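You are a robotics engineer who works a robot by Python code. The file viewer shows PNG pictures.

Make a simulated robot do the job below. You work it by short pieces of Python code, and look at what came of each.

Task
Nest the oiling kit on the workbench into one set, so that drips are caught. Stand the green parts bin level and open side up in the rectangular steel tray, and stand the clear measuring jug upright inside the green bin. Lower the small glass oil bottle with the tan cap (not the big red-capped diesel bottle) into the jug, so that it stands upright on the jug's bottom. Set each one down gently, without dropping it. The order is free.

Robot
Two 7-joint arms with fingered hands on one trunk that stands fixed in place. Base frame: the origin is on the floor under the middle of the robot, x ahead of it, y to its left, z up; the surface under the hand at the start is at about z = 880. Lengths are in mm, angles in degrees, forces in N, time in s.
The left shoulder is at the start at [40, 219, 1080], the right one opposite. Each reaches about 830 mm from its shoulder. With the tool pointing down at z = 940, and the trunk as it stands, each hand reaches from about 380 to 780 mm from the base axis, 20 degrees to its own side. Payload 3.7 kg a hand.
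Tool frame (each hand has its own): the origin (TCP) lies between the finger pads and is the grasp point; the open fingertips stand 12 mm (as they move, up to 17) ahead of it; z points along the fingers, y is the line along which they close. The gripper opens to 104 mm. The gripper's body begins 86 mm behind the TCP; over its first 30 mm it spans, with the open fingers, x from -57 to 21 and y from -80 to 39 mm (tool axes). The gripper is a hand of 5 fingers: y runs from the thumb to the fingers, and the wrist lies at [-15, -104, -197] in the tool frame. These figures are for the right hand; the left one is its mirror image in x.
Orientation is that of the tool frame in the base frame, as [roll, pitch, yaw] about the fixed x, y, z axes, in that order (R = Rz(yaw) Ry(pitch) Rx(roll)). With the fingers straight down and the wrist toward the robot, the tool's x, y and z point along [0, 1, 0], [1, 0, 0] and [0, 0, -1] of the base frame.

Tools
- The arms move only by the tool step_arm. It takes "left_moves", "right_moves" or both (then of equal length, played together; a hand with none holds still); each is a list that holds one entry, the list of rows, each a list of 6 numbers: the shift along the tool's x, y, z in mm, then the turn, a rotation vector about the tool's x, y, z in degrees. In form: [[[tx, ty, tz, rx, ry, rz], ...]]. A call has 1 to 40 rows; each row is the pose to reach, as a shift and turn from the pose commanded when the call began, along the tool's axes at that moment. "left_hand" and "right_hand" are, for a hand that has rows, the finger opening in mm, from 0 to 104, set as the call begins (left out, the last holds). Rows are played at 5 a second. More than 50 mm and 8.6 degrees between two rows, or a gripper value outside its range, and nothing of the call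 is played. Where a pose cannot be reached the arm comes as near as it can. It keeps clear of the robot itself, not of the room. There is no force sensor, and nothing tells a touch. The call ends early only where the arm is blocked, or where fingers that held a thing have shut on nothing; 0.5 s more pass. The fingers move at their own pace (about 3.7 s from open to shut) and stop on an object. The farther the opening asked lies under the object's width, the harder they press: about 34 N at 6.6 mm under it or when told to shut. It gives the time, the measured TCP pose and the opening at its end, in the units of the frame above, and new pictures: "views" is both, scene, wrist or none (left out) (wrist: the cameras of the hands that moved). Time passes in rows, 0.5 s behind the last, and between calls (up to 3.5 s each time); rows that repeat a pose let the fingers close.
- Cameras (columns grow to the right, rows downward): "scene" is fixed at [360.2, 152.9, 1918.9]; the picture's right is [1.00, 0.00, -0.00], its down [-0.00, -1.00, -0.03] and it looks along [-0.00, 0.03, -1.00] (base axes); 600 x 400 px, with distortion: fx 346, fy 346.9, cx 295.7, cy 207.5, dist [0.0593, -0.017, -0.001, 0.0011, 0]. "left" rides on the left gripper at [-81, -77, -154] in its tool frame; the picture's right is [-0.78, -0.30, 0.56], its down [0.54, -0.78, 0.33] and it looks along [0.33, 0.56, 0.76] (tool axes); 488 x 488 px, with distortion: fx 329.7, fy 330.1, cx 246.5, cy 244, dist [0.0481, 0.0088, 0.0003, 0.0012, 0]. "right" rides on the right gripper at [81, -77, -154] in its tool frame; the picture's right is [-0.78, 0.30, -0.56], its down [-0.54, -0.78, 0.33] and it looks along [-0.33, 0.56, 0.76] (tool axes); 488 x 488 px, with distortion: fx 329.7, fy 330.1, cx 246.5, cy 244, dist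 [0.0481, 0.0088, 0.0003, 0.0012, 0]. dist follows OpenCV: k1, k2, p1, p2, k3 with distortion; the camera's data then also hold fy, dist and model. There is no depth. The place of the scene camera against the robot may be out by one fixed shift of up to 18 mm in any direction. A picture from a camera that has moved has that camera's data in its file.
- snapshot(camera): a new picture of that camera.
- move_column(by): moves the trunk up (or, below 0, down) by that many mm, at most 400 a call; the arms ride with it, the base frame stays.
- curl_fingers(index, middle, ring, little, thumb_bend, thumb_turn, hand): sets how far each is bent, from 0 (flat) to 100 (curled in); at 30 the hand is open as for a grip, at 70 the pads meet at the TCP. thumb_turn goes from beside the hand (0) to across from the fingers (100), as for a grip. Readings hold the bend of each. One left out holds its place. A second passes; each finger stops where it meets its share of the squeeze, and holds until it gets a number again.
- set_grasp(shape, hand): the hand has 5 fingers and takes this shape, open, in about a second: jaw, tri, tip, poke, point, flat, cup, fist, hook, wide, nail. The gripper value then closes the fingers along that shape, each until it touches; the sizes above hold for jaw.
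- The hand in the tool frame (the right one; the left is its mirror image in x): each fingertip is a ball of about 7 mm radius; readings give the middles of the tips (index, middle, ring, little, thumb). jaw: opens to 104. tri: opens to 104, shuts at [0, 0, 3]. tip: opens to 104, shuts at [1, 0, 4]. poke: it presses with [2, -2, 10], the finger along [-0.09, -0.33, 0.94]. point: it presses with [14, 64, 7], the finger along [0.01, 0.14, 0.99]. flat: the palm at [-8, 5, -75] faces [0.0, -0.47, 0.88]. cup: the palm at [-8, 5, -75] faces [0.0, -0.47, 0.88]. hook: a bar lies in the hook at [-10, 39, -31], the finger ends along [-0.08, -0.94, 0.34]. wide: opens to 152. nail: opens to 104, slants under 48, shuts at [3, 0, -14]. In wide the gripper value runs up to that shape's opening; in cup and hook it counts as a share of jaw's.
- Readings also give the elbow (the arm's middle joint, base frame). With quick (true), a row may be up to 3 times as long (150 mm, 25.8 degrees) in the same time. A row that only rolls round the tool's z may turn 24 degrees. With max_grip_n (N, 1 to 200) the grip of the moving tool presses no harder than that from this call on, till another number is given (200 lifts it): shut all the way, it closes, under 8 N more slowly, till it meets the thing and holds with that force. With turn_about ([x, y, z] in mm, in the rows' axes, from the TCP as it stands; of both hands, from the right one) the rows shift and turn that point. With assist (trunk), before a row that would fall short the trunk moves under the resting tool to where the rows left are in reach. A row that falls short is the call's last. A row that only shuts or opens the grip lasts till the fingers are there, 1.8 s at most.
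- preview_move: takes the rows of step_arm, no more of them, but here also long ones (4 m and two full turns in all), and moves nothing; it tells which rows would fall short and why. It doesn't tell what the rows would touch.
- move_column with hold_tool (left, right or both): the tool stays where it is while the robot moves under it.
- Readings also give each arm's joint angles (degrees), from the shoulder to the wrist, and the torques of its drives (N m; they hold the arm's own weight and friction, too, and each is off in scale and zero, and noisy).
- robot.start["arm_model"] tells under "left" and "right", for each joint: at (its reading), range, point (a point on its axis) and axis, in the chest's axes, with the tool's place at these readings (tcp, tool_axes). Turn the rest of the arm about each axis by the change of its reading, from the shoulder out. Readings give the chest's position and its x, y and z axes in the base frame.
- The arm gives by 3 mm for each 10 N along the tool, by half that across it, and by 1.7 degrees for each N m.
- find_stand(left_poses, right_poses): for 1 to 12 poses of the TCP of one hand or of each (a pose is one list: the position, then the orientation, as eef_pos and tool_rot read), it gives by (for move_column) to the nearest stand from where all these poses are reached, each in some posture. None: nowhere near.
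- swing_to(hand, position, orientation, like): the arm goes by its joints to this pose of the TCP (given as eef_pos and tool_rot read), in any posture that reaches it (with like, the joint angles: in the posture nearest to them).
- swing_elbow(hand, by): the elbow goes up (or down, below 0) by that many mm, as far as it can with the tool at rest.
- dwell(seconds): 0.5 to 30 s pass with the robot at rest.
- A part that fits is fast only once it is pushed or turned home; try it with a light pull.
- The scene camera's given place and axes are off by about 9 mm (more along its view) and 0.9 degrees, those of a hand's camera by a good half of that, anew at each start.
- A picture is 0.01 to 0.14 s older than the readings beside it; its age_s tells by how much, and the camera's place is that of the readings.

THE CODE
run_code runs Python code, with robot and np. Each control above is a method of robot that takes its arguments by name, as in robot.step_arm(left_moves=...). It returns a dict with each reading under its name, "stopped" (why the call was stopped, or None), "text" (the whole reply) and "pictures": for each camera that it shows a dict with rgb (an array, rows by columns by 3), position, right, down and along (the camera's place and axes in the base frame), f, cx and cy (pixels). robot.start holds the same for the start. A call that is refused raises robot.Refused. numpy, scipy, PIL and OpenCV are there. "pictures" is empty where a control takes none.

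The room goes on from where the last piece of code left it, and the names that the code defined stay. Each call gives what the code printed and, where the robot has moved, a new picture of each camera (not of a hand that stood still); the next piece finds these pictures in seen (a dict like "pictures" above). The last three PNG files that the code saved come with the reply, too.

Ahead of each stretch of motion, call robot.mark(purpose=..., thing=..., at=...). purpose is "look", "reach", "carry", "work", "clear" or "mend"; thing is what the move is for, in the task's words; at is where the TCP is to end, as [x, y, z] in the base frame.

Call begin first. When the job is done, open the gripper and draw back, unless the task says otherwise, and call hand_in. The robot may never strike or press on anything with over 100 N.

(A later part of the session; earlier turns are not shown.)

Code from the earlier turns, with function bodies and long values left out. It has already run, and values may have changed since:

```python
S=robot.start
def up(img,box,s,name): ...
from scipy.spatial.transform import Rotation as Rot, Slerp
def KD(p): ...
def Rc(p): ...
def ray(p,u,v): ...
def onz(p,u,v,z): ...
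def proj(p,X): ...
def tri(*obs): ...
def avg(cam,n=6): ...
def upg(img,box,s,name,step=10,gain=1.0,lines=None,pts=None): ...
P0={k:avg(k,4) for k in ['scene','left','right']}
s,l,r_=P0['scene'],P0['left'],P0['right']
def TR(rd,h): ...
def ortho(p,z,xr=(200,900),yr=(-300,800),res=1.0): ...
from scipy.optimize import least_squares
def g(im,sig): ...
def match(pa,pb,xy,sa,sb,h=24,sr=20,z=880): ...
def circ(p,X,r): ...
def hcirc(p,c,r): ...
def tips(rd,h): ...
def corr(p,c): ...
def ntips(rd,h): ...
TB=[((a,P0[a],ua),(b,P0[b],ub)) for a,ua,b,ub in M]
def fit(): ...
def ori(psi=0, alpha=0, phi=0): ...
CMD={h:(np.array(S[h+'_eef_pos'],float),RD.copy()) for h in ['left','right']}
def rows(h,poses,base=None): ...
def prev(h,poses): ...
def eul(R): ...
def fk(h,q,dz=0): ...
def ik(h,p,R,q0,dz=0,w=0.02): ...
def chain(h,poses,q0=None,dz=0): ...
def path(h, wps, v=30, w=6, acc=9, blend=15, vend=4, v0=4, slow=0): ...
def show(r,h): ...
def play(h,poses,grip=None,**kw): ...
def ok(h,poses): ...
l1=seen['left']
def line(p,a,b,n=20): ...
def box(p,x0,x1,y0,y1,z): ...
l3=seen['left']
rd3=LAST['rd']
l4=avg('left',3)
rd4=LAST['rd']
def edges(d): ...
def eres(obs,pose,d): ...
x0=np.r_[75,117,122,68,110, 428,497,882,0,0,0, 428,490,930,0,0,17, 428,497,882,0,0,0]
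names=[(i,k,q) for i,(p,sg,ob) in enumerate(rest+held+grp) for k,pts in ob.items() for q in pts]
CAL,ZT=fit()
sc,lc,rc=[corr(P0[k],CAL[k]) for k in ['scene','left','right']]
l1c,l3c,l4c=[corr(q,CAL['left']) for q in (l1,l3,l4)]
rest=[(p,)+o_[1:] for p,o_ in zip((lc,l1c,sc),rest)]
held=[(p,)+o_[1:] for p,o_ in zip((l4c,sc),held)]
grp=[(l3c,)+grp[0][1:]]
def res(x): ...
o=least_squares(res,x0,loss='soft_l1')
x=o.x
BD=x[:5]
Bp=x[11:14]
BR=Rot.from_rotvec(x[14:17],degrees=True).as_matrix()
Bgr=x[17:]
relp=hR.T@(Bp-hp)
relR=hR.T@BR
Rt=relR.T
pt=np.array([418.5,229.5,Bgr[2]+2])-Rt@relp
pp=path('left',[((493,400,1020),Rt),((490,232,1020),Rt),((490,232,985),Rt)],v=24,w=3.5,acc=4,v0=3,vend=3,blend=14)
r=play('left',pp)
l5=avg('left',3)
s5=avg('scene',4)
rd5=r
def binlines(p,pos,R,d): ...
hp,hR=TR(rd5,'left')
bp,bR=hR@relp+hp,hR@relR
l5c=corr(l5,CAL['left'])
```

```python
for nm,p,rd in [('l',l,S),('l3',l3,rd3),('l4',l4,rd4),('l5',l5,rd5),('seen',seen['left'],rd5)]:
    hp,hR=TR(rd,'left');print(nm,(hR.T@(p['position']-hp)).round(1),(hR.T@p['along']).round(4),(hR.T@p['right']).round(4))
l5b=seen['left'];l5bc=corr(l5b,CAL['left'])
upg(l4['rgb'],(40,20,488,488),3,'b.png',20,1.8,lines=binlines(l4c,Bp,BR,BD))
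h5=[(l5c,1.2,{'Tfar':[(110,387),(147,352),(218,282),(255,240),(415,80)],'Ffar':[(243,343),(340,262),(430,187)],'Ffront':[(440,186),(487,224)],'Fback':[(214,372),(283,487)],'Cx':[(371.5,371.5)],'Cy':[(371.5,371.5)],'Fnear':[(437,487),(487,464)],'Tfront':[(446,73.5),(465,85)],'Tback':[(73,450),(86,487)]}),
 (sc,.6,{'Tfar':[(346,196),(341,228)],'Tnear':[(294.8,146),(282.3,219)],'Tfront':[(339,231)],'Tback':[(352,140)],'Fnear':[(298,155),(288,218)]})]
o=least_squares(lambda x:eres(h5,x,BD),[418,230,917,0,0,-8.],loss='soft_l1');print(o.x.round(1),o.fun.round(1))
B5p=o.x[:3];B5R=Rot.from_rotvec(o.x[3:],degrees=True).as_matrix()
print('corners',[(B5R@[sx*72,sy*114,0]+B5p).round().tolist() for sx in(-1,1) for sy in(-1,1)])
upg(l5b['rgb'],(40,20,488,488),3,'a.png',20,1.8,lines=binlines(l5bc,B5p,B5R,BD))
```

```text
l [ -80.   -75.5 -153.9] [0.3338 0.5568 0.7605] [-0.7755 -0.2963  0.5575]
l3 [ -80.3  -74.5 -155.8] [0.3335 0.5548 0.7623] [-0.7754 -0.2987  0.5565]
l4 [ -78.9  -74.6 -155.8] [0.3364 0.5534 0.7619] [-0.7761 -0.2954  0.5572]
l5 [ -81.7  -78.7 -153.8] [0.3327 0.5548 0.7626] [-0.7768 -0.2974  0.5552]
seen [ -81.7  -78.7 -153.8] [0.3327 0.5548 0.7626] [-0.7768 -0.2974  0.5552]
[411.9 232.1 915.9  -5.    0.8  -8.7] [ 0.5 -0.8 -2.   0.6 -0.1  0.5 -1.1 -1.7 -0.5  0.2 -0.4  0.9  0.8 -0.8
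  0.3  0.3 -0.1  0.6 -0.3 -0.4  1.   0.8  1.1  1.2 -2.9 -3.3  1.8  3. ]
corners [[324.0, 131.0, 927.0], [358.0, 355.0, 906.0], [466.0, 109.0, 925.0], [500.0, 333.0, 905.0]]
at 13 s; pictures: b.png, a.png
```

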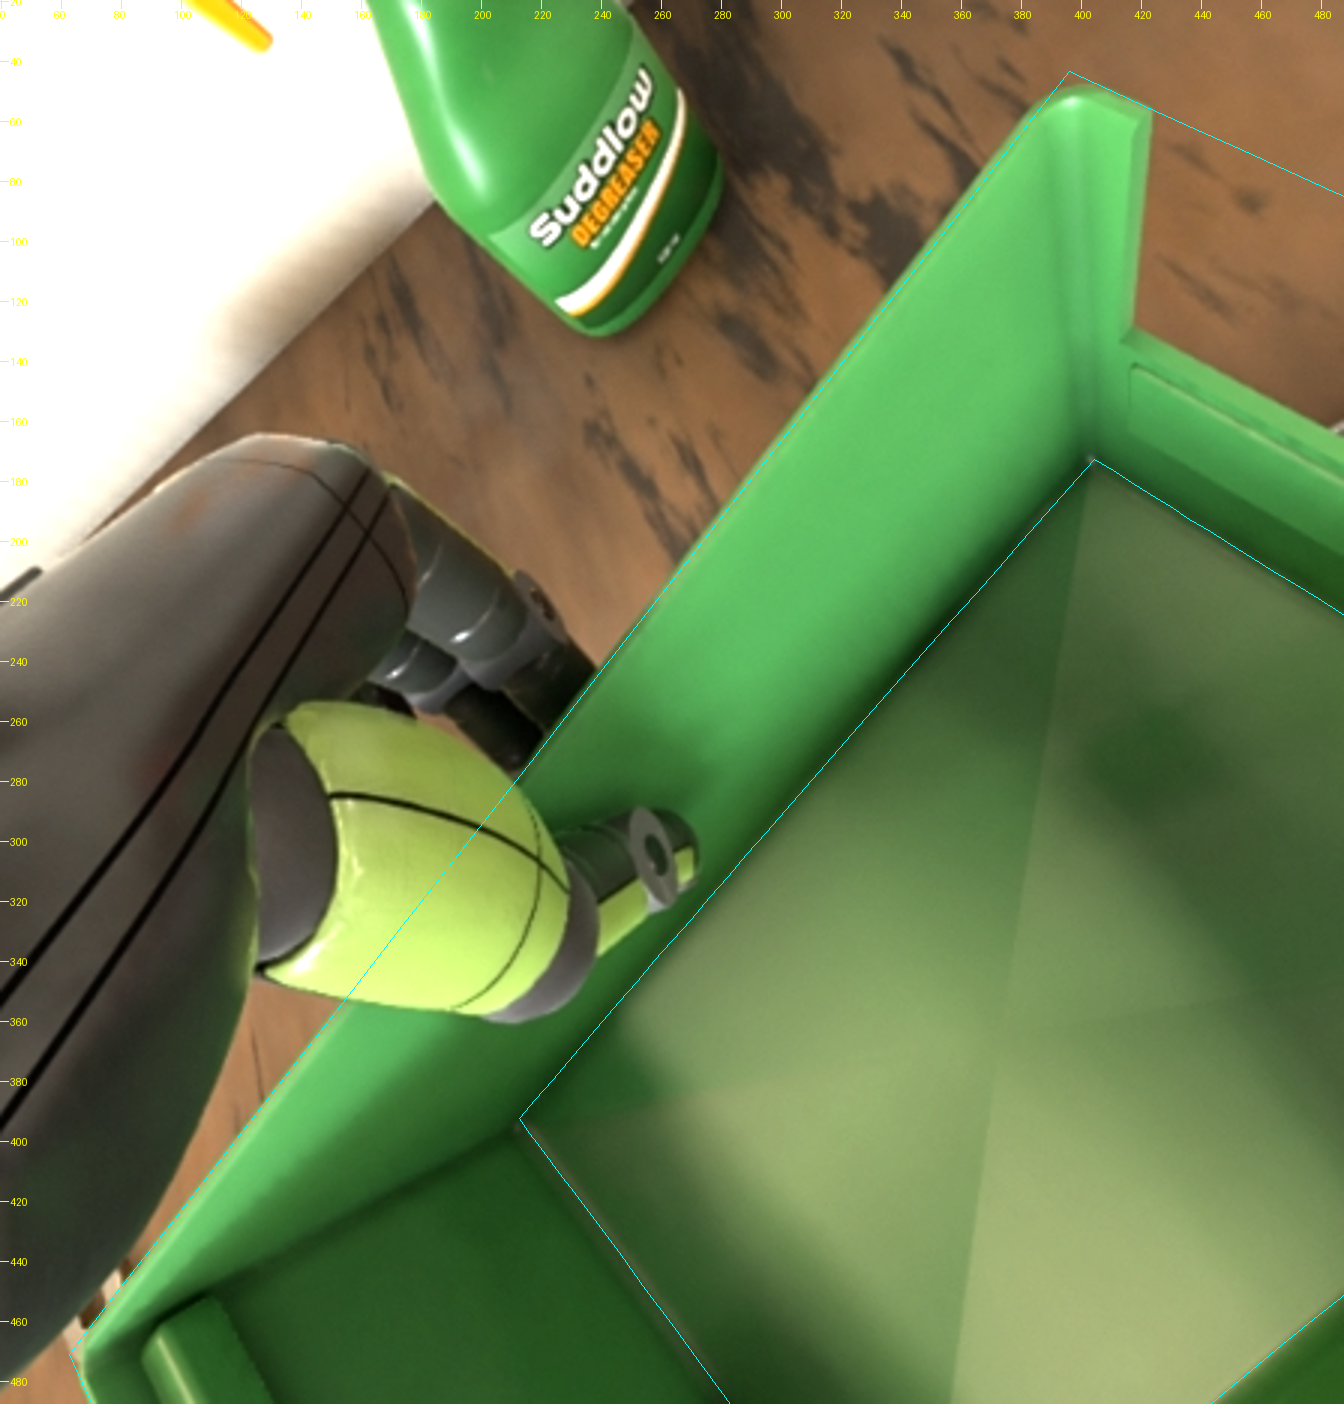

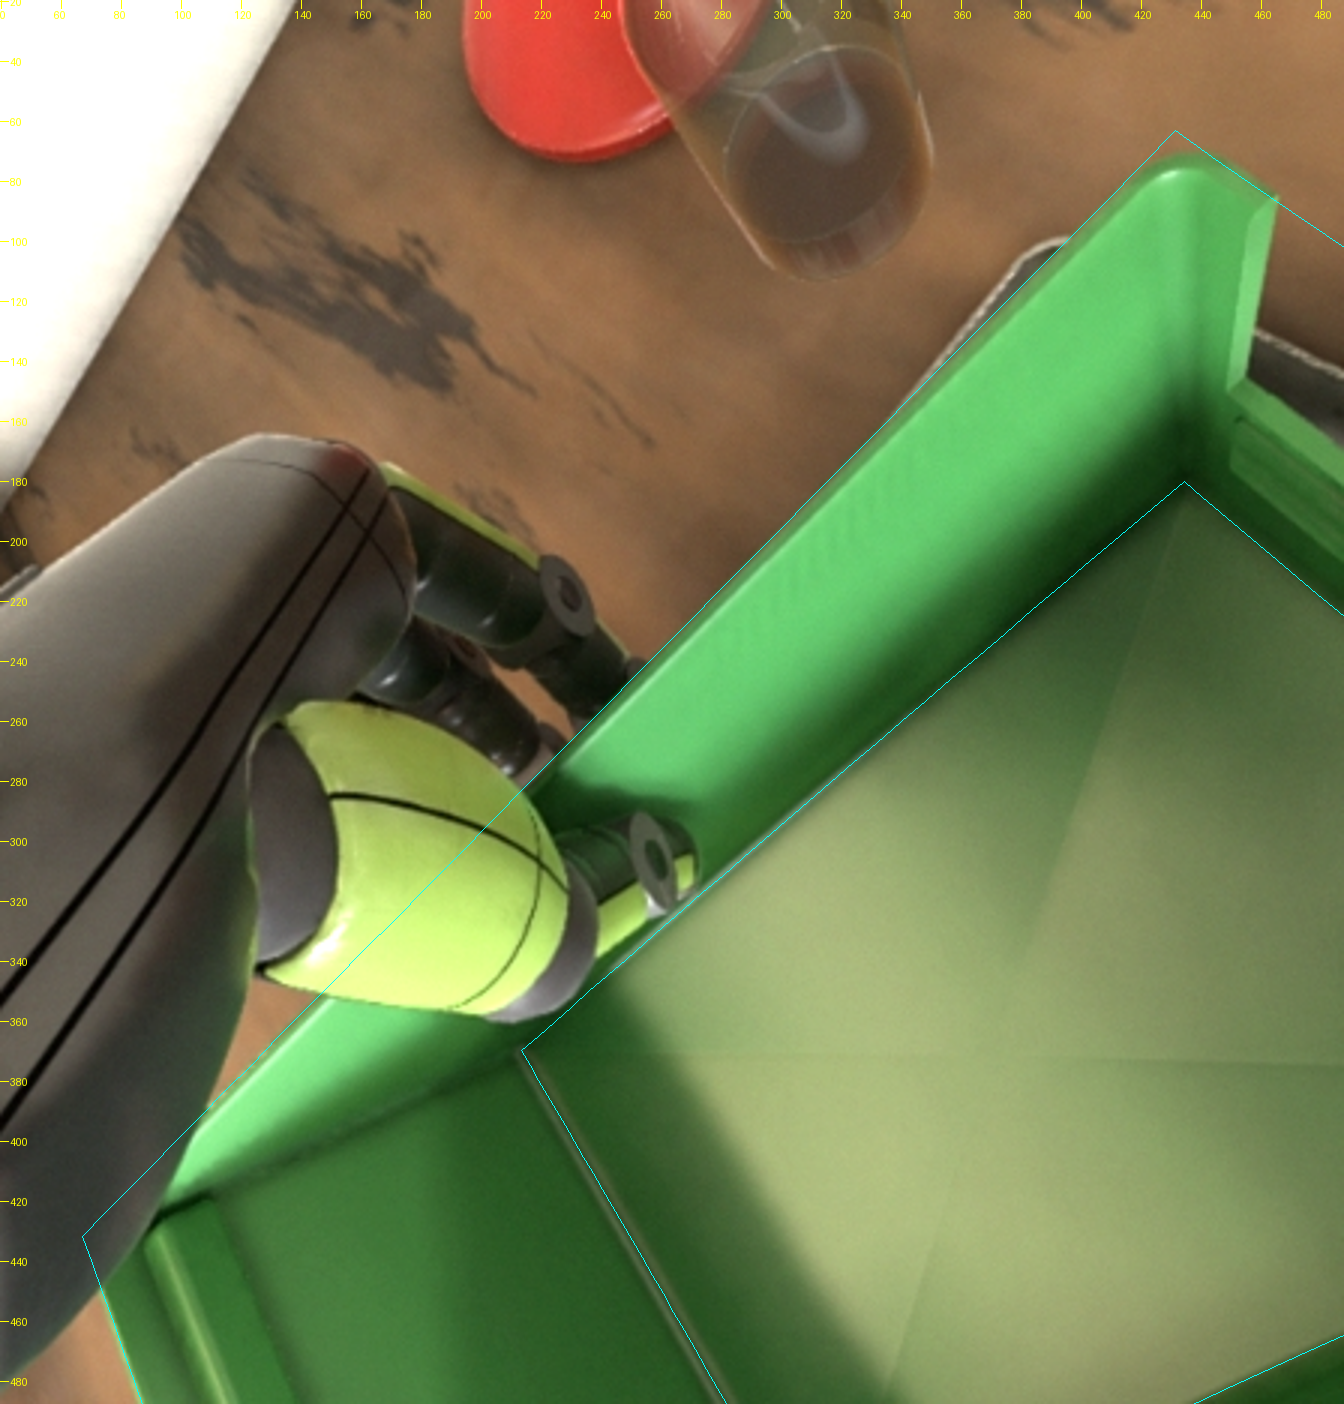

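```python
hp,hR=CMD['left'];hp=hp+[-1,0,1]
Rt=B5R.T@hR;pt=np.array([418,230,ZT+1.5])+B5R.T@(hp-B5p)-[-1,0,1];print(pt,np.round(eul(Rt),1))
pt[2]=954.5
pp=path('left',[(pt+[0,0,13],Rt),(pt,Rt)],v=7,w=2.5,acc=2,v0=3,vend=2.5,slow=7,blend=4)
ok('left',pp)
r=play('left',pp);rd6=r
l6=avg('left',3);s6=avg('scene',4);l6c=corr(l6,CAL['left'])
bp=np.array([418,230,ZT+1.5]);bR=np.eye(3)
upg(l6['rgb'],(40,20,488,488),3,'a.png',20,1.8,lines=binlines(l6c,bp,bR,BD))
upg(s6['rgb'],(265,125,385,255),9,'c.png',10,1.7,lines=binlines(sc,bp,bR,BD))
```

```text
[494.72116034 235.28039902 957.1633081 ] [-162.3   -4.5   80.3]
every row is in reach
t 15.1 stopped None
  eef_pos [493.9, 233.9, 959.1]
  tool_rot [-162.1, -4.2, 80.4]
  grip_width 5.0
  bend [71.0, 71.0, 73.0, 70.0, 71.0, 100.0]
  fingertips [[-3.1, 9.4, 0.9], [13.3, 4.7, 3.1], [26.7, 0.0, -3.3], [43.3, 9.4, -12.5], [1.2, -4.3, 1.6]]
  joint angles [-45.0, 139.6, 44.9, 99.5, 105.9, -61.1, 36.9]
  joint torques [16.75, 3.73, 4.33, -1.77, -0.14, -0.02, 0.05]
  chest [1.8, 0.5, 1079.6]
  rows 9 err [-0.8 -1.4  4.6]
at 15 s; pictures: scene, left, a.png, c.png
```

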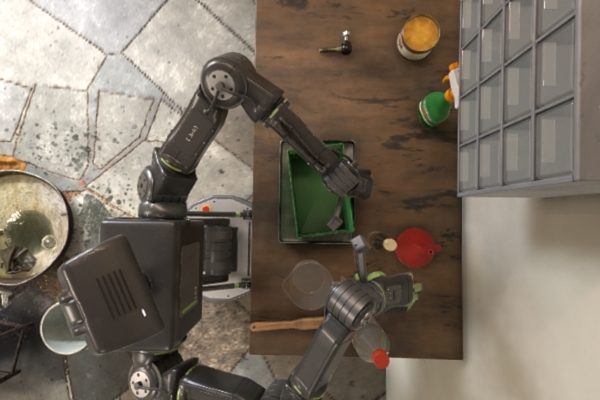

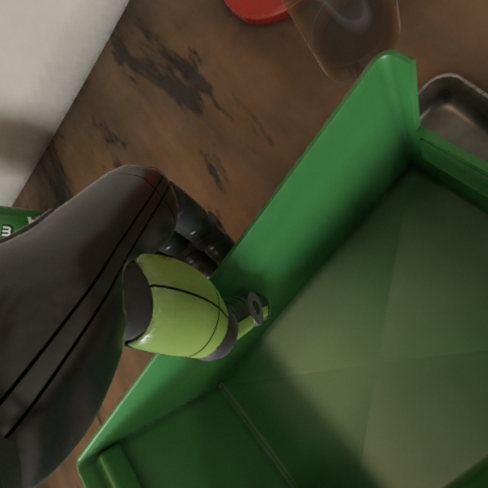

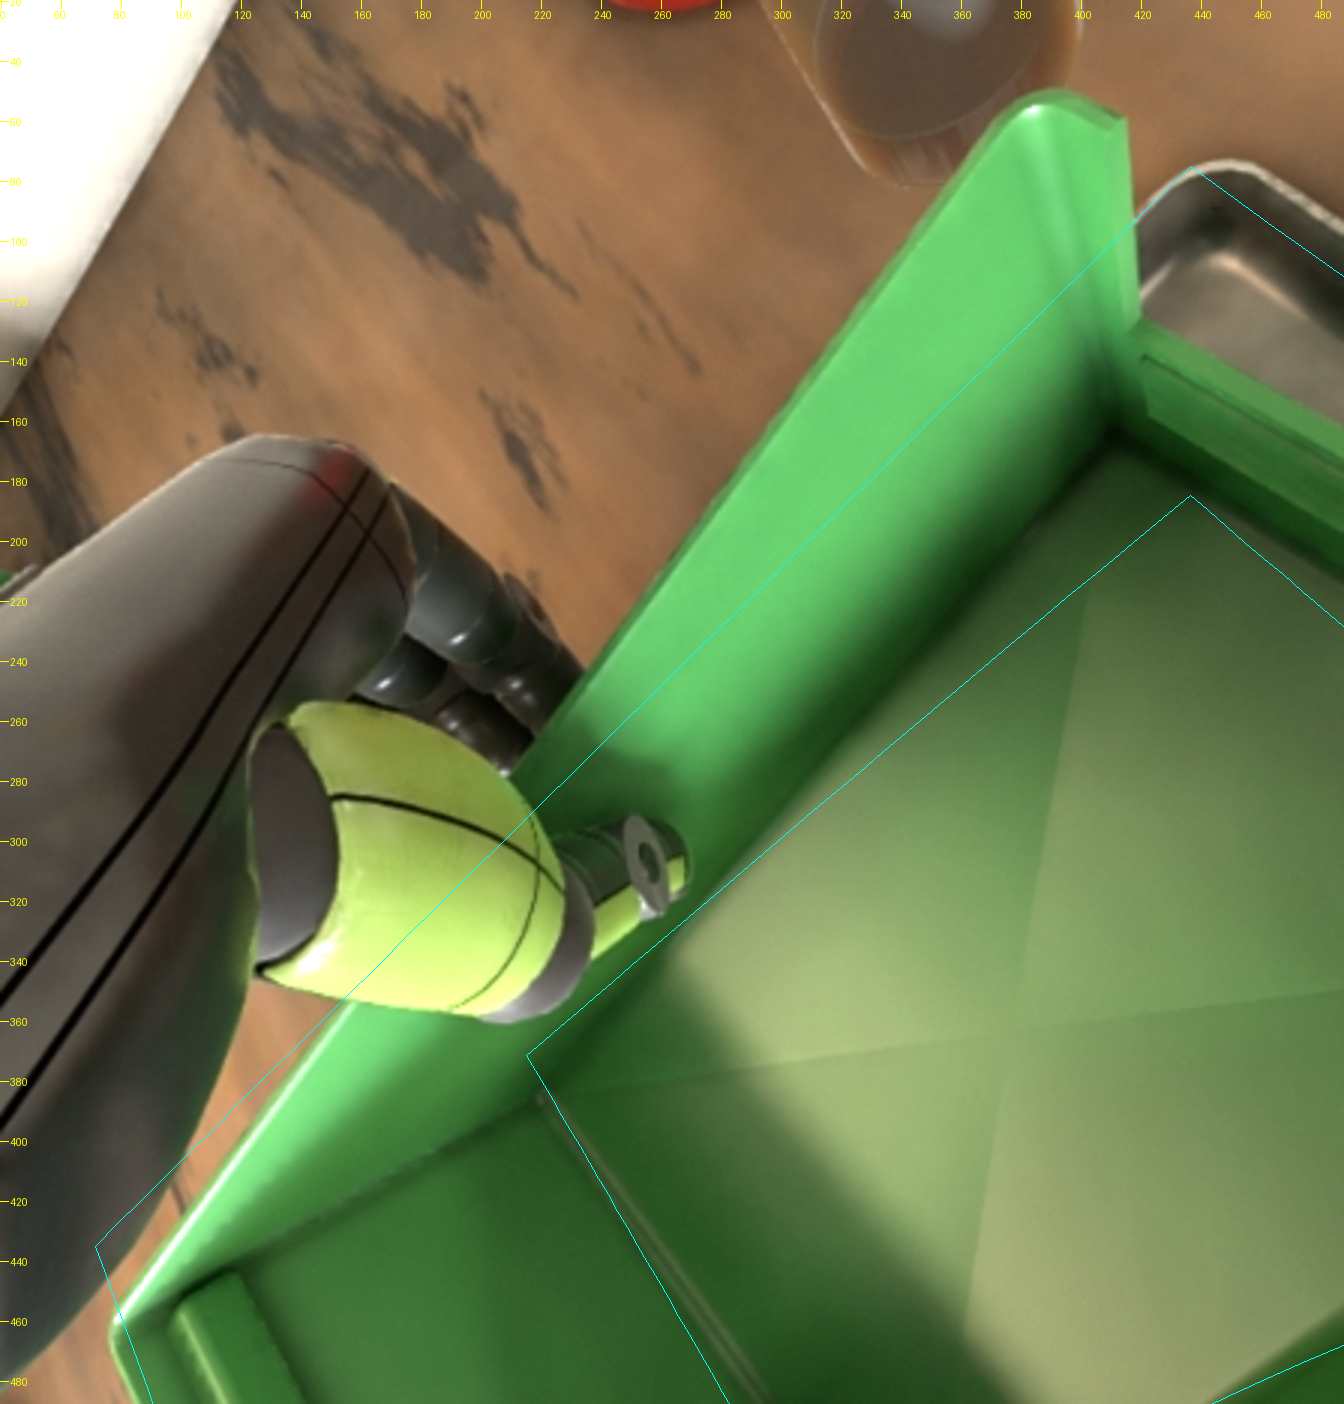

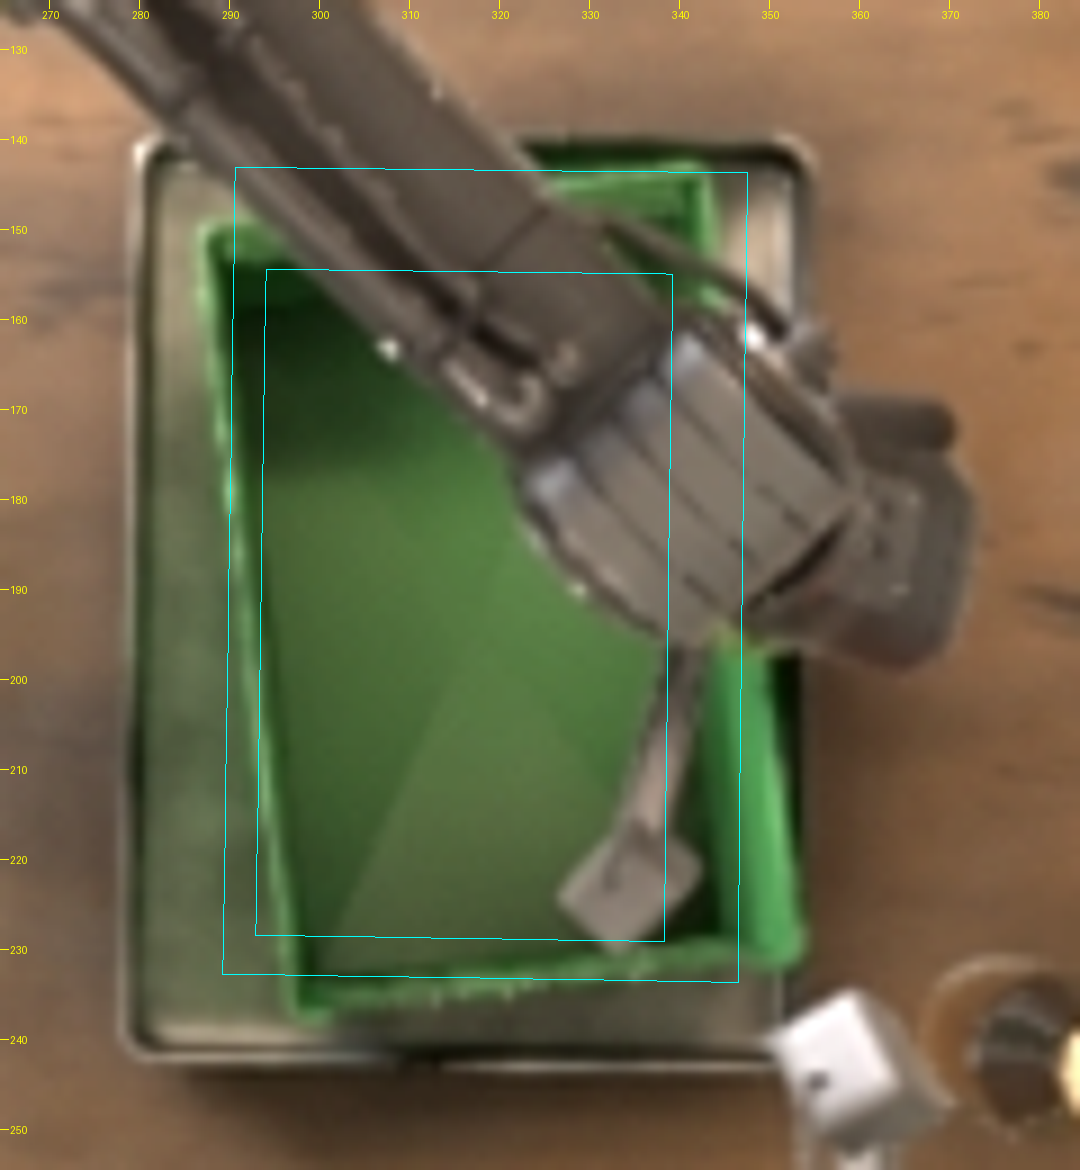

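```python
h6=[(l6c,1.2,{'Tfar':[(78,458),(155,353),(210,278),(234,242),(372,61)],'Ffar':[(224,380),(300,292),(405,169)],'Ffront':[(416,167),(487,210)],'Fback':[(221,388),(294,487)],'Cx':[(376,364)],'Cy':[(376,364)],'Fnear':[(445,487),(487,457)],'Tfront':[(400,51),(415,58.5)],'Tback':[(77,470),(84,487)]}),
 (sc,.6,{'Tfar':[(349.7,198),(353.7,227),(343.5,147)],'Tnear':[(286.3,154),(296.3,233)],'Tfront':[(350,232),(300,238)],'Tback':[(340,142.5),(290,149)],'Fnear':[(293,178),(299,228)],'Ffar':[(342,200),(345,222)]})]
o=least_squares(lambda x:eres(h6,x,BD),[418,230,887,0,0,8.],loss='soft_l1');print(o.x.round(1),o.fun.round(1))
B6p=o.x[:3];B6R=Rot.from_rotvec(o.x[3:],degrees=True).as_matrix()
print('corners',[(B6R@[sx*70.5,sy*113,0]+B6p).round().tolist() for sx in(-1,1) for sy in(-1,1)])
print('tray floor corner',onz(l6c,449,106,887).round(),onz(l6c,480,128,887).round(),onz(l6c,425,122,887).round())
```

```text
[422.3 221.2 891.1  -0.7  -0.7   7.7] [-0.4 -0.4 -0.5  1.1 -2.1 -0.2 -0.5  1.1 -0.   0.8 -1.2 -1.  -0.6 -0.4
 -0.3 -0.1  0.5  0.5  1.   0.7  0.4  1.   0.7 -0.1  0.9 -1.5 -1.4 -1.
 -0.6  0.4  0.5  1.2  1.6]
corners [[368.0, 100.0, 892.0], [337.0, 324.0, 889.0], [507.0, 119.0, 893.0], [477.0, 343.0, 890.0]]
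tray floor corner [517.  84. 887.] [494.  84. 887.] [520.  98. 887.]
at 15 s; pictures: none, as the robot has not moved
```

```python
park=(385,490,1130);Rp=ori(-45,0)
p0,R0=CMD['left']
pp=path('left',[(p0+[0,0,100],R0),(park,Rp)],v=32,w=6,acc=7,blend=16)
r=ok('left',pp)
if r['text'].startswith('every'):
    robot.mark(purpose='clear',thing='green parts bin',at=list(park))
    play('left',[(p0+[0,0,1.5],R0)],40)
    pp=path('left',[(p0+[0,0,100],R0),(park,Rp)],v=32,w=6,acc=7,blend=16)
    rd7=play('left',pp)
    l7=avg('left',3);s7=avg('scene',4);l7c=corr(l7,CAL['left'])
    upg(l7['rgb'],(188,60,488,400),4,'a.png',20,1.5,lines=binlines(l7c,B6p,B6R,BD))
    upg(s7['rgb'],(265,125,385,255),9,'c.png',10,1.7,lines=binlines(sc,B6p,B6R,BD))
```

```text
every row is in reach
t 15.8 stopped None
  eef_pos [494.6, 234.9, 956.3]
  tool_rot [-162.4, -4.3, 80.3]
  grip_width 11.0
  bend [69.0, 69.0, 72.0, 67.0, 68.0, 100.0]
  fingertips [[-1.5, 11.4, 1.3], [13.3, 8.9, 3.1], [25.4, 3.6, -3.2], [43.2, 13.3, -11.4], [1.2, -9.0, 2.5]]
  joint angles [-45.0, 139.4, 44.7, 99.8, 105.5, -60.7, 37.1]
  joint torques [19.53, 3.4, 4.61, -1.67, -0.3, -0.01, 0.13]
  chest [2.2, 0.4, 1079.5]
  rows 1 err [-0.1 -0.4  0.3]
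t 19.7 stopped None
  eef_pos [385.6, 490.6, 1130.3]
  tool_rot [180.0, 0.1, 45.0]
  grip_width 41.8
  bend [55.0, 55.0, 55.0, 55.0, 53.0, 100.0]
  fingertips [[-5.9, 26.7, 3.4], [11.1, 27.7, 2.8], [27.1, 27.1, 0.3], [41.9, 29.9, -12.1], [0.5, -29.1, 3.0]]
  joint angles [-21.2, 103.8, 54.8, 72.9, 122.6, -98.7, -40.7]
  joint torques [10.85, 11.19, 5.04, 0.28, 0.32, 0.13, 0.18]
  chest [1.3, 2.5, 1080.4]
  rows 16 err [0.6 0.6 0.3]
at 20 s; pictures: scene, left, a.png, c.png
```

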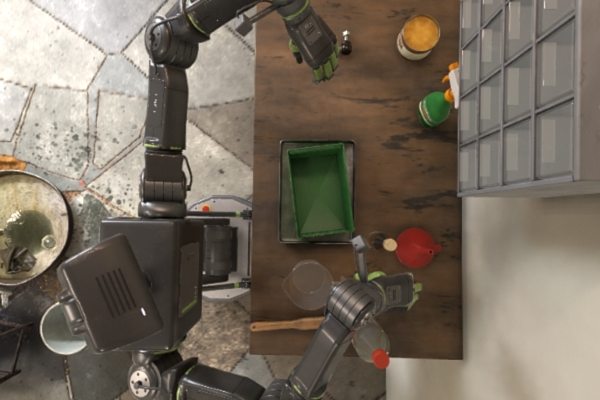

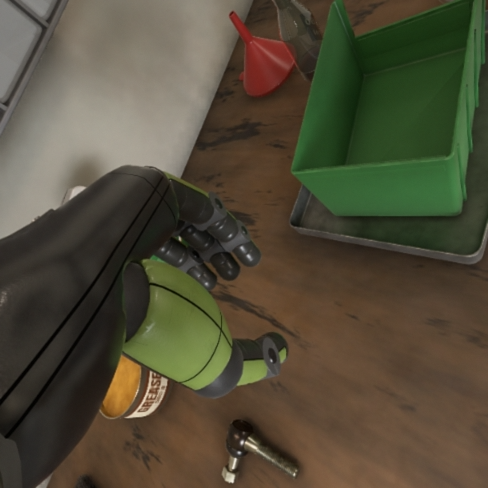

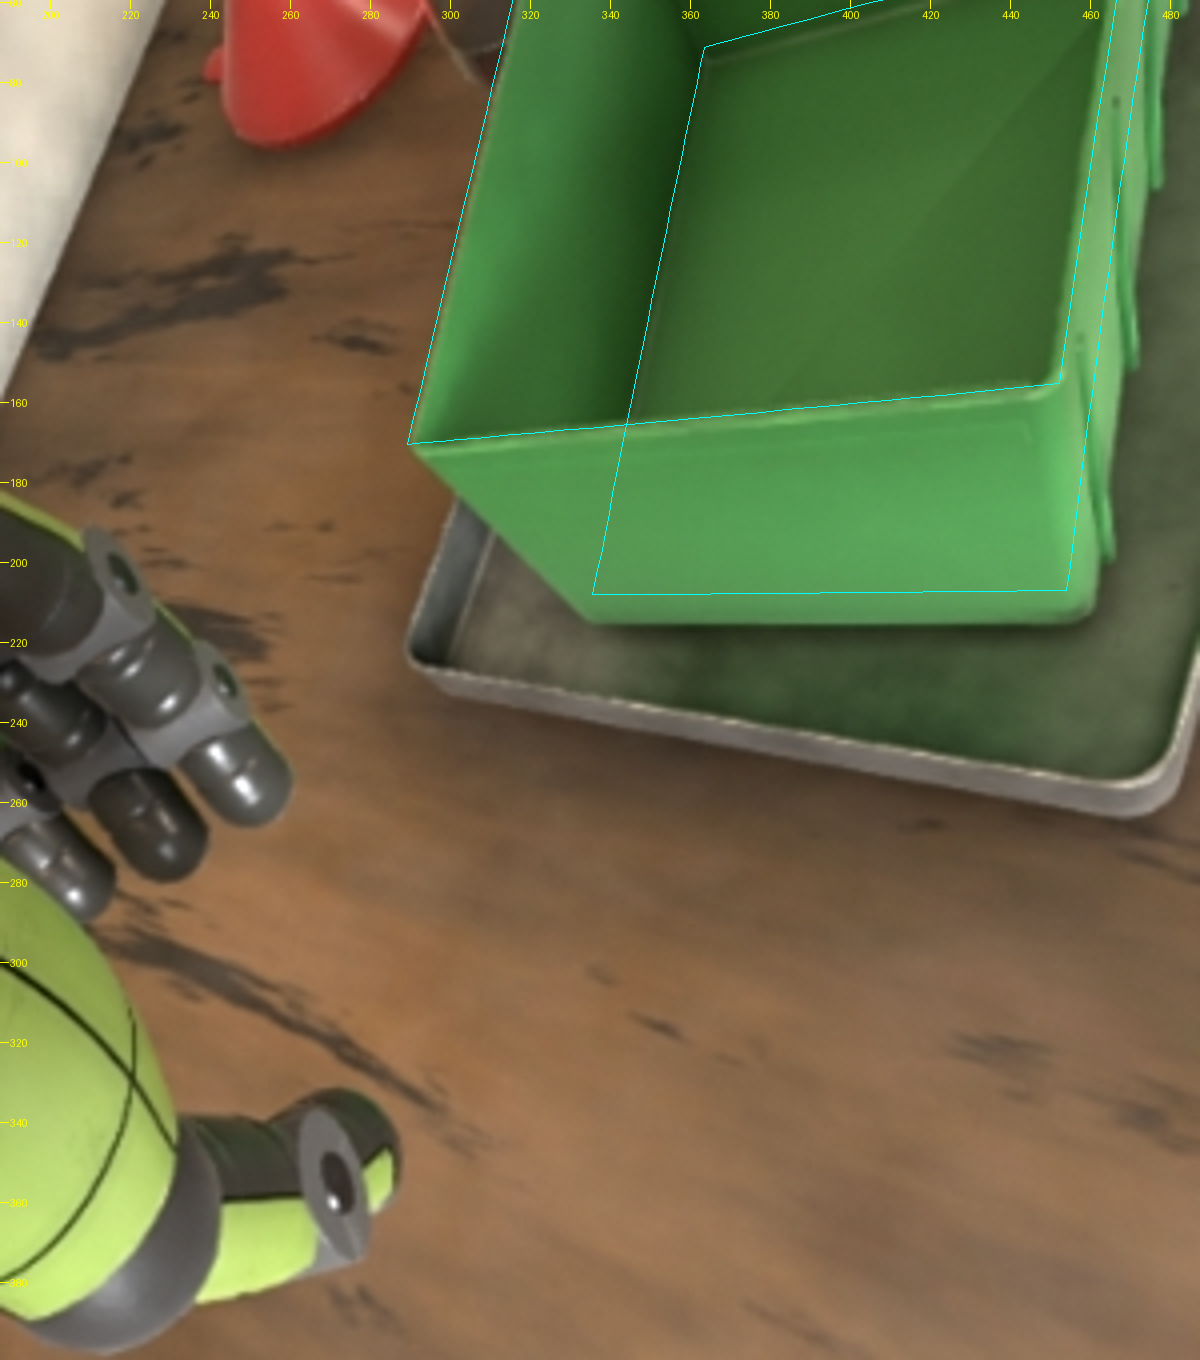

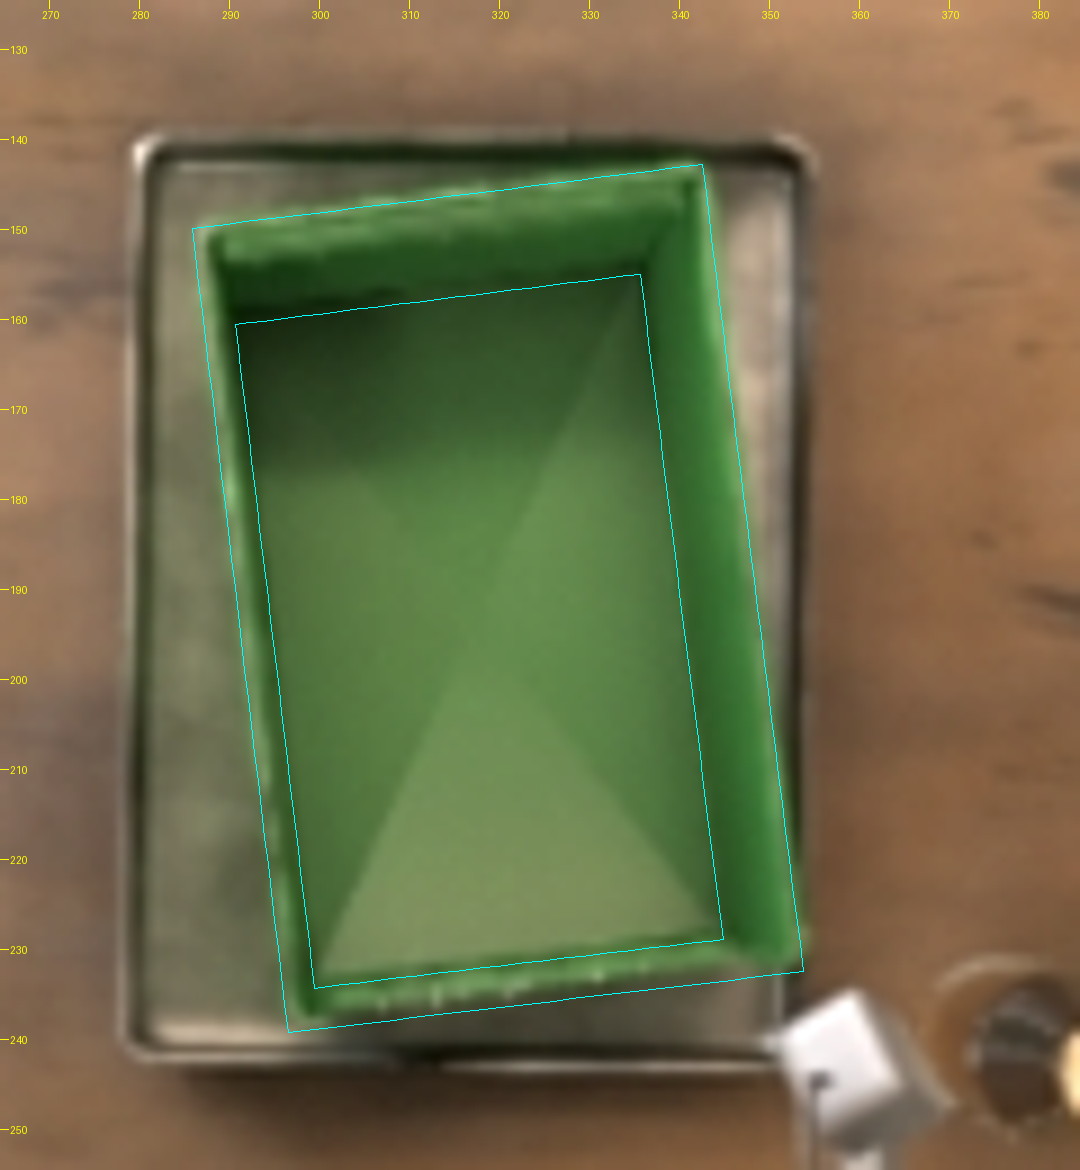

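```python
print('jug bottom',[onz(sc,*q,ZT+3).round(1).tolist() for q in [(308.3,259.3),(308.3,292.7),(291.7,276),(324.8,276)]])
for z in [1020,1030,1040]: print('jug rim',z,[onz(sc,*q,z).round(1).tolist() for q in [(310,262.2),(310,310),(333.3,286),(281.5,285)]])
J=np.array([399,-18.]);G=np.array([424,208.])
def u(a): return np.array([np.cos(np.radians(a)),np.sin(np.radians(a))])
def seq(p1,p2,a,sg=-1):
    A=J+sg*57*u(p1);B=G+sg*57*u(p2)
    return [((*A,1075),ori(p1,a)),((*A,1008),ori(p1,a)),((*A,1165),ori(p1+15,a)),((*(A+B)/2,1165),ori((p1+p2)/2,a)),((*B,1165),ori(p2,a)),((*B,1014),ori(p2,a))]
for p1,p2,a in [(-55,53,8),(-50,55,0)]:
    print('right B',p1,a);chain('right',seq(p1,p2,a));ok('right',seq(p1,p2,a))
print('right A');chain('right',seq(-40,58,-8,1));ok('right',seq(-40,58,-8,1))
for p1,p2,a in [(-55,53,8),(-115,-32,8)]:
    print('left B',p1,a);chain('left',seq(p1,p2,a),rd7['left_joint angles']);ok('left',seq(p1,p2,a))
```

```text
jug bottom [[397.7, 30.9, 888.3], [398.9, -66.0, 888.3], [349.6, -18.5, 888.3], [446.7, -16.8, 888.3]]
jug rim 1020 [[398.3, 39.2, 1020.0], [399.7, -81.1, 1020.0], [458.4, -19.8, 1020.0], [326.2, -19.7, 1020.0]]
jug rim 1030 [[397.9, 40.5, 1030.0], [399.4, -78.5, 1030.0], [457.4, -17.9, 1030.0], [326.6, -17.7, 1030.0]]
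jug rim 1040 [[397.6, 41.8, 1040.0], [399.0, -75.9, 1040.0], [456.3, -16.0, 1040.0], [327.1, -15.8, 1040.0]]
right B -55 8
   (366, 29, 1075) [149, -10, -111, 92, -60, 102, -45] err 0.0 margin 13 j6 elb [206, -146, 1340] wr [277, 126, 1257]
   (366, 29, 1008) [139, -11, -110, 97, -67, 101, -34] err 0.0 margin 12 j2 elb [249, -141, 1307] wr [277, 126, 1190]
   (366, 29, 1165) [156, -3, -107, 88, -63, 102, -67] err 0.0 margin 13 j6 elb [171, -180, 1366] wr [254, 100, 1347]
   (378, 96, 1165) [150, 2, -99, 92, -75, 82, -91] err 0.0 margin 20 j1 elb [199, -208, 1355] wr [245, 82, 1347]
   (390, 162, 1165) [130, 7, -86, 87, -76, 62, -143] err 0.0 margin 29 j7 elb [282, -236, 1285] wr [321, 48, 1347]
   (390, 162, 1014) [118, 8, -96, 105, -99, 51, -124] err 0.0 margin 31 j2 elb [319, -244, 1228] wr [321, 48, 1196]
every row is in reach
right B -50 0
   (362, 26, 1075) [144, -2, -105, 95, -63, 101, -47] err 0.0 margin 14 j6 elb [231, -188, 1331] wr [282, 95, 1273]
   (362, 26, 1008) [139, -4, -109, 102, -66, 94, -39] err 0.0 margin 19 j2 elb [252, -177, 1313] wr [282, 95, 1206]
   (362, 26, 1165) [153, 2, -103, 89, -62, 100, -71] err 0.0 margin 15 j6 elb [189, -211, 1360] wr [266, 72, 1363]
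   (377, 93, 1165) [146, 3, -96, 88, -71, 85, -99] err 0.0 margin 24 j1 elb [220, -215, 1341] wr [271, 73, 1364]
   (391, 161, 1165) [128, 2, -83, 77, -70, 71, -152] err 0.0 margin 20 j7 elb [287, -209, 1278] wr [342, 66, 1364]
   (391, 161, 1014) [117, 5, -94, 97, -87, 56, -137] err 0.0 margin 28 j2 elb [322, -226, 1225] wr [342, 66, 1213]
every row is in reach
right A
   (443, -55, 1075) [130, 18, -101, 95, -79, 101, -68] err 0.0 margin 14 j6 elb [277, -295, 1276] wr [373, -18, 1286]
   (443, -55, 1008) [125, 18, -104, 103, -84, 95, -62] err 0.0 margin 20 j6 elb [294, -299, 1251] wr [373, -18, 1219]
   (443, -55, 1165) [139, 18, -99, 85, -74, 100, -93] err 0.0 margin 15 j6 elb [245, -296, 1310] wr [365, -37, 1376]
   (448, 101, 1165) [133, -2, -92, 66, -75, 90, -120] err 0.0 margin 21 j2 elb [272, -190, 1294] wr [374, 73, 1376]
   (454, 256, 1165) [124, -23, -80, 34, -72, 78, -172] err 22.2 margin 0 j2 elb [273, -76, 1242] wr [404, 158, 1362]
   (454, 256, 1014) [108, -22, -86, 47, -82, 71, -166] err 0.2 margin 1 j2 elb [312, -83, 1172] wr [424, 183, 1225]
right hand would fall short: row 5, 6 (row 5: the arm would meet the robot's body; short by 57.0 mm and 18.0 degrees; another posture of the arm reaches the last pose; with assist the robot looks for a place from which the rows are in reach)
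left B -55 8
   (366, 29, 1075) [-46, 137, 78, 123, 107, -48, 29] err 0.0 margin 10 j2 elb [216, 424, 1247] wr [302, 143, 1257]
   (366, 29, 1008) [-52, 136, 73, 130, 91, -42, 38] err 0.0 margin 11 j2 elb [233, 427, 1224] wr [301, 143, 1190]
   (366, 29, 1165) [-40, 142, 88, 114, 109, -65, 43] err 0.1 margin 5 j2 elb [206, 401, 1281] wr [274, 123, 1347]
   (378, 96, 1165) [-35, 143, 87, 117, 98, -89, 79] err 0.1 margin 4 j2 elb [193, 396, 1296] wr [245, 112, 1347]
   (390, 162, 1165) [-35, 147, 82, 110, 100, -115, 116] err 21.7 margin 0 j6 elb [202, 376, 1304] wr [284, 98, 1348]
   (390, 162, 1014) [-58, 147, 83, 126, 89, -115, 137] err 12.0 margin 0 j2 elb [274, 376, 1226] wr [294, 84, 1201]
left hand would fall short: row 5, 6 (row 5: joint 2 at its end (1 is at the shoulder); short by 38.0 mm and 32.0 degrees; another posture of the arm reaches the last pose; with assist the robot looks for a place from which the rows are in reach)
left B -115 8
   (423, 34, 1075) [-66, 147, 86, 85, 149, -76, -62] err 10.6 margin 0 j1 elb [293, 376, 1191] wr [479, 158, 1253]
   (423, 34, 1008) [-66, 147, 75, 89, 152, -68, -70] err 6.1 margin 0 j2 elb [294, 377, 1188] wr [483, 152, 1189]
   (423, 34, 1165) [-57, 147, 90, 82, 147, -76, -44] err 9.6 margin 0 j2 elb [272, 376, 1230] wr [449, 170, 1341]
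   (399, 136, 1165) [-47, 128, 84, 98, 138, -72, -22] err 0.0 margin 19 j1 elb [195, 459, 1221] wr [375, 265, 1347]
   (376, 238, 1165) [-34, 111, 82, 114, 114, -78, 19] err 0.0 margin 30 j4 elb [115, 510, 1187] wr [271, 319, 1347]
   (376, 238, 1014) [-46, 97, 71, 134, 95, -62, 23] err 0.0 margin 10 j4 elb [86, 532, 1116] wr [271, 319, 1196]
left hand would fall short: row 1, 2, 3 (row 1: joint 1, 2 at its end (1 is at the shoulder); short by 19.0 mm and 3.0 degrees; another posture of the arm reaches the last pose; with assist the robot looks for a place from which the rows are in reach)
at 20 s; pictures: scene
```

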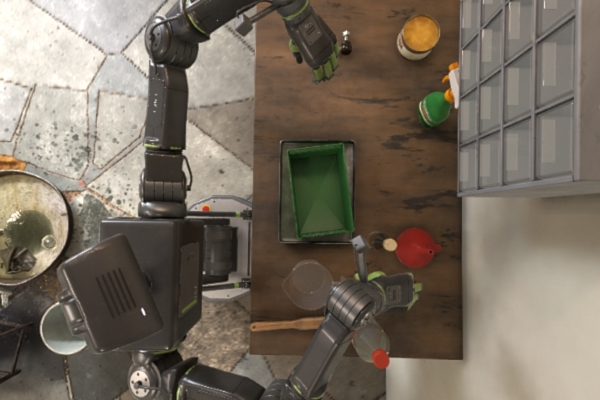

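```python
robot.mark(purpose='reach',thing='clear measuring jug',at=[366,29,1008])
r=robot.set_grasp(shape='tri',hand='right');show(r,'right');rdtri=r
Rj=ori(-55,8)
pp=path('right',[((400,27,1100),ori(-48,7)),((366,29,1070),Rj)],v=28,w=7,acc=8)
r=ok('right',pp)
if r['text'].startswith('every'):
    rd8=play('right',pp,46)
    r8=avg('right',3);s8=avg('scene',4);r8c=corr(r8,CAL['right'])
    upg(r8['rgb'],(0,100,400,488),3,'a.png',20,1.6,lines=[hcirc(r8c,(398.5,-18,1030),59.5),hcirc(r8c,(398.5,-18,ZT),48.5)])
    upg(r8['rgb'],(0,100,400,488),3,'b.png',20,1.6)
```

```text
t 20.6 stopped None
  eef_pos [563.6, 21.0, 1116.1]
  tool_rot [-180.0, 0.1, 89.9]
  grip_width 102.2
  bend [31.0, 30.0, 92.0, 92.0, 30.0, 97.0]
  fingertips [[7.9, 58.1, 3.2], [-9.5, 59.2, 3.9], [-25.3, -7.8, -50.0], [-37.3, -8.6, -55.8], [0.5, -59.0, 2.1]]
  joint angles [110.9, 6.5, -75.8, 67.9, -109.5, 95.0, -121.4]
  joint torques [17.71, 1.62, 4.7, -0.11, -0.44, -0.26, 0.07]
  chest [1.3, 2.4, 1080.4]
every row is in reach
t 24.1 stopped None
  eef_pos [363.8, 29.2, 1069.5]
  tool_rot [172.1, 0.0, 35.0]
  grip_width 45.6
  bend [52.0, 52.0, 95.0, 96.0, 52.0, 100.0]
  fingertips [[8.5, 30.3, 4.0], [-8.9, 30.4, 4.3], [-24.6, -6.8, -54.3], [-36.1, -7.8, -62.3], [-0.5, -31.5, 3.5]]
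  joint angles [134.1, -5.9, -97.4, 92.7, -71.9, 115.5, -37.5]
  joint torques [12.47, 6.54, 3.53, -2.36, -0.26, 0.82, 0.18]
  chest [0.6, 3.3, 1078.4]
  rows 12 err [-2.2  0.2 -0.5]
at 24 s; pictures: scene, right, a.png, b.png
```

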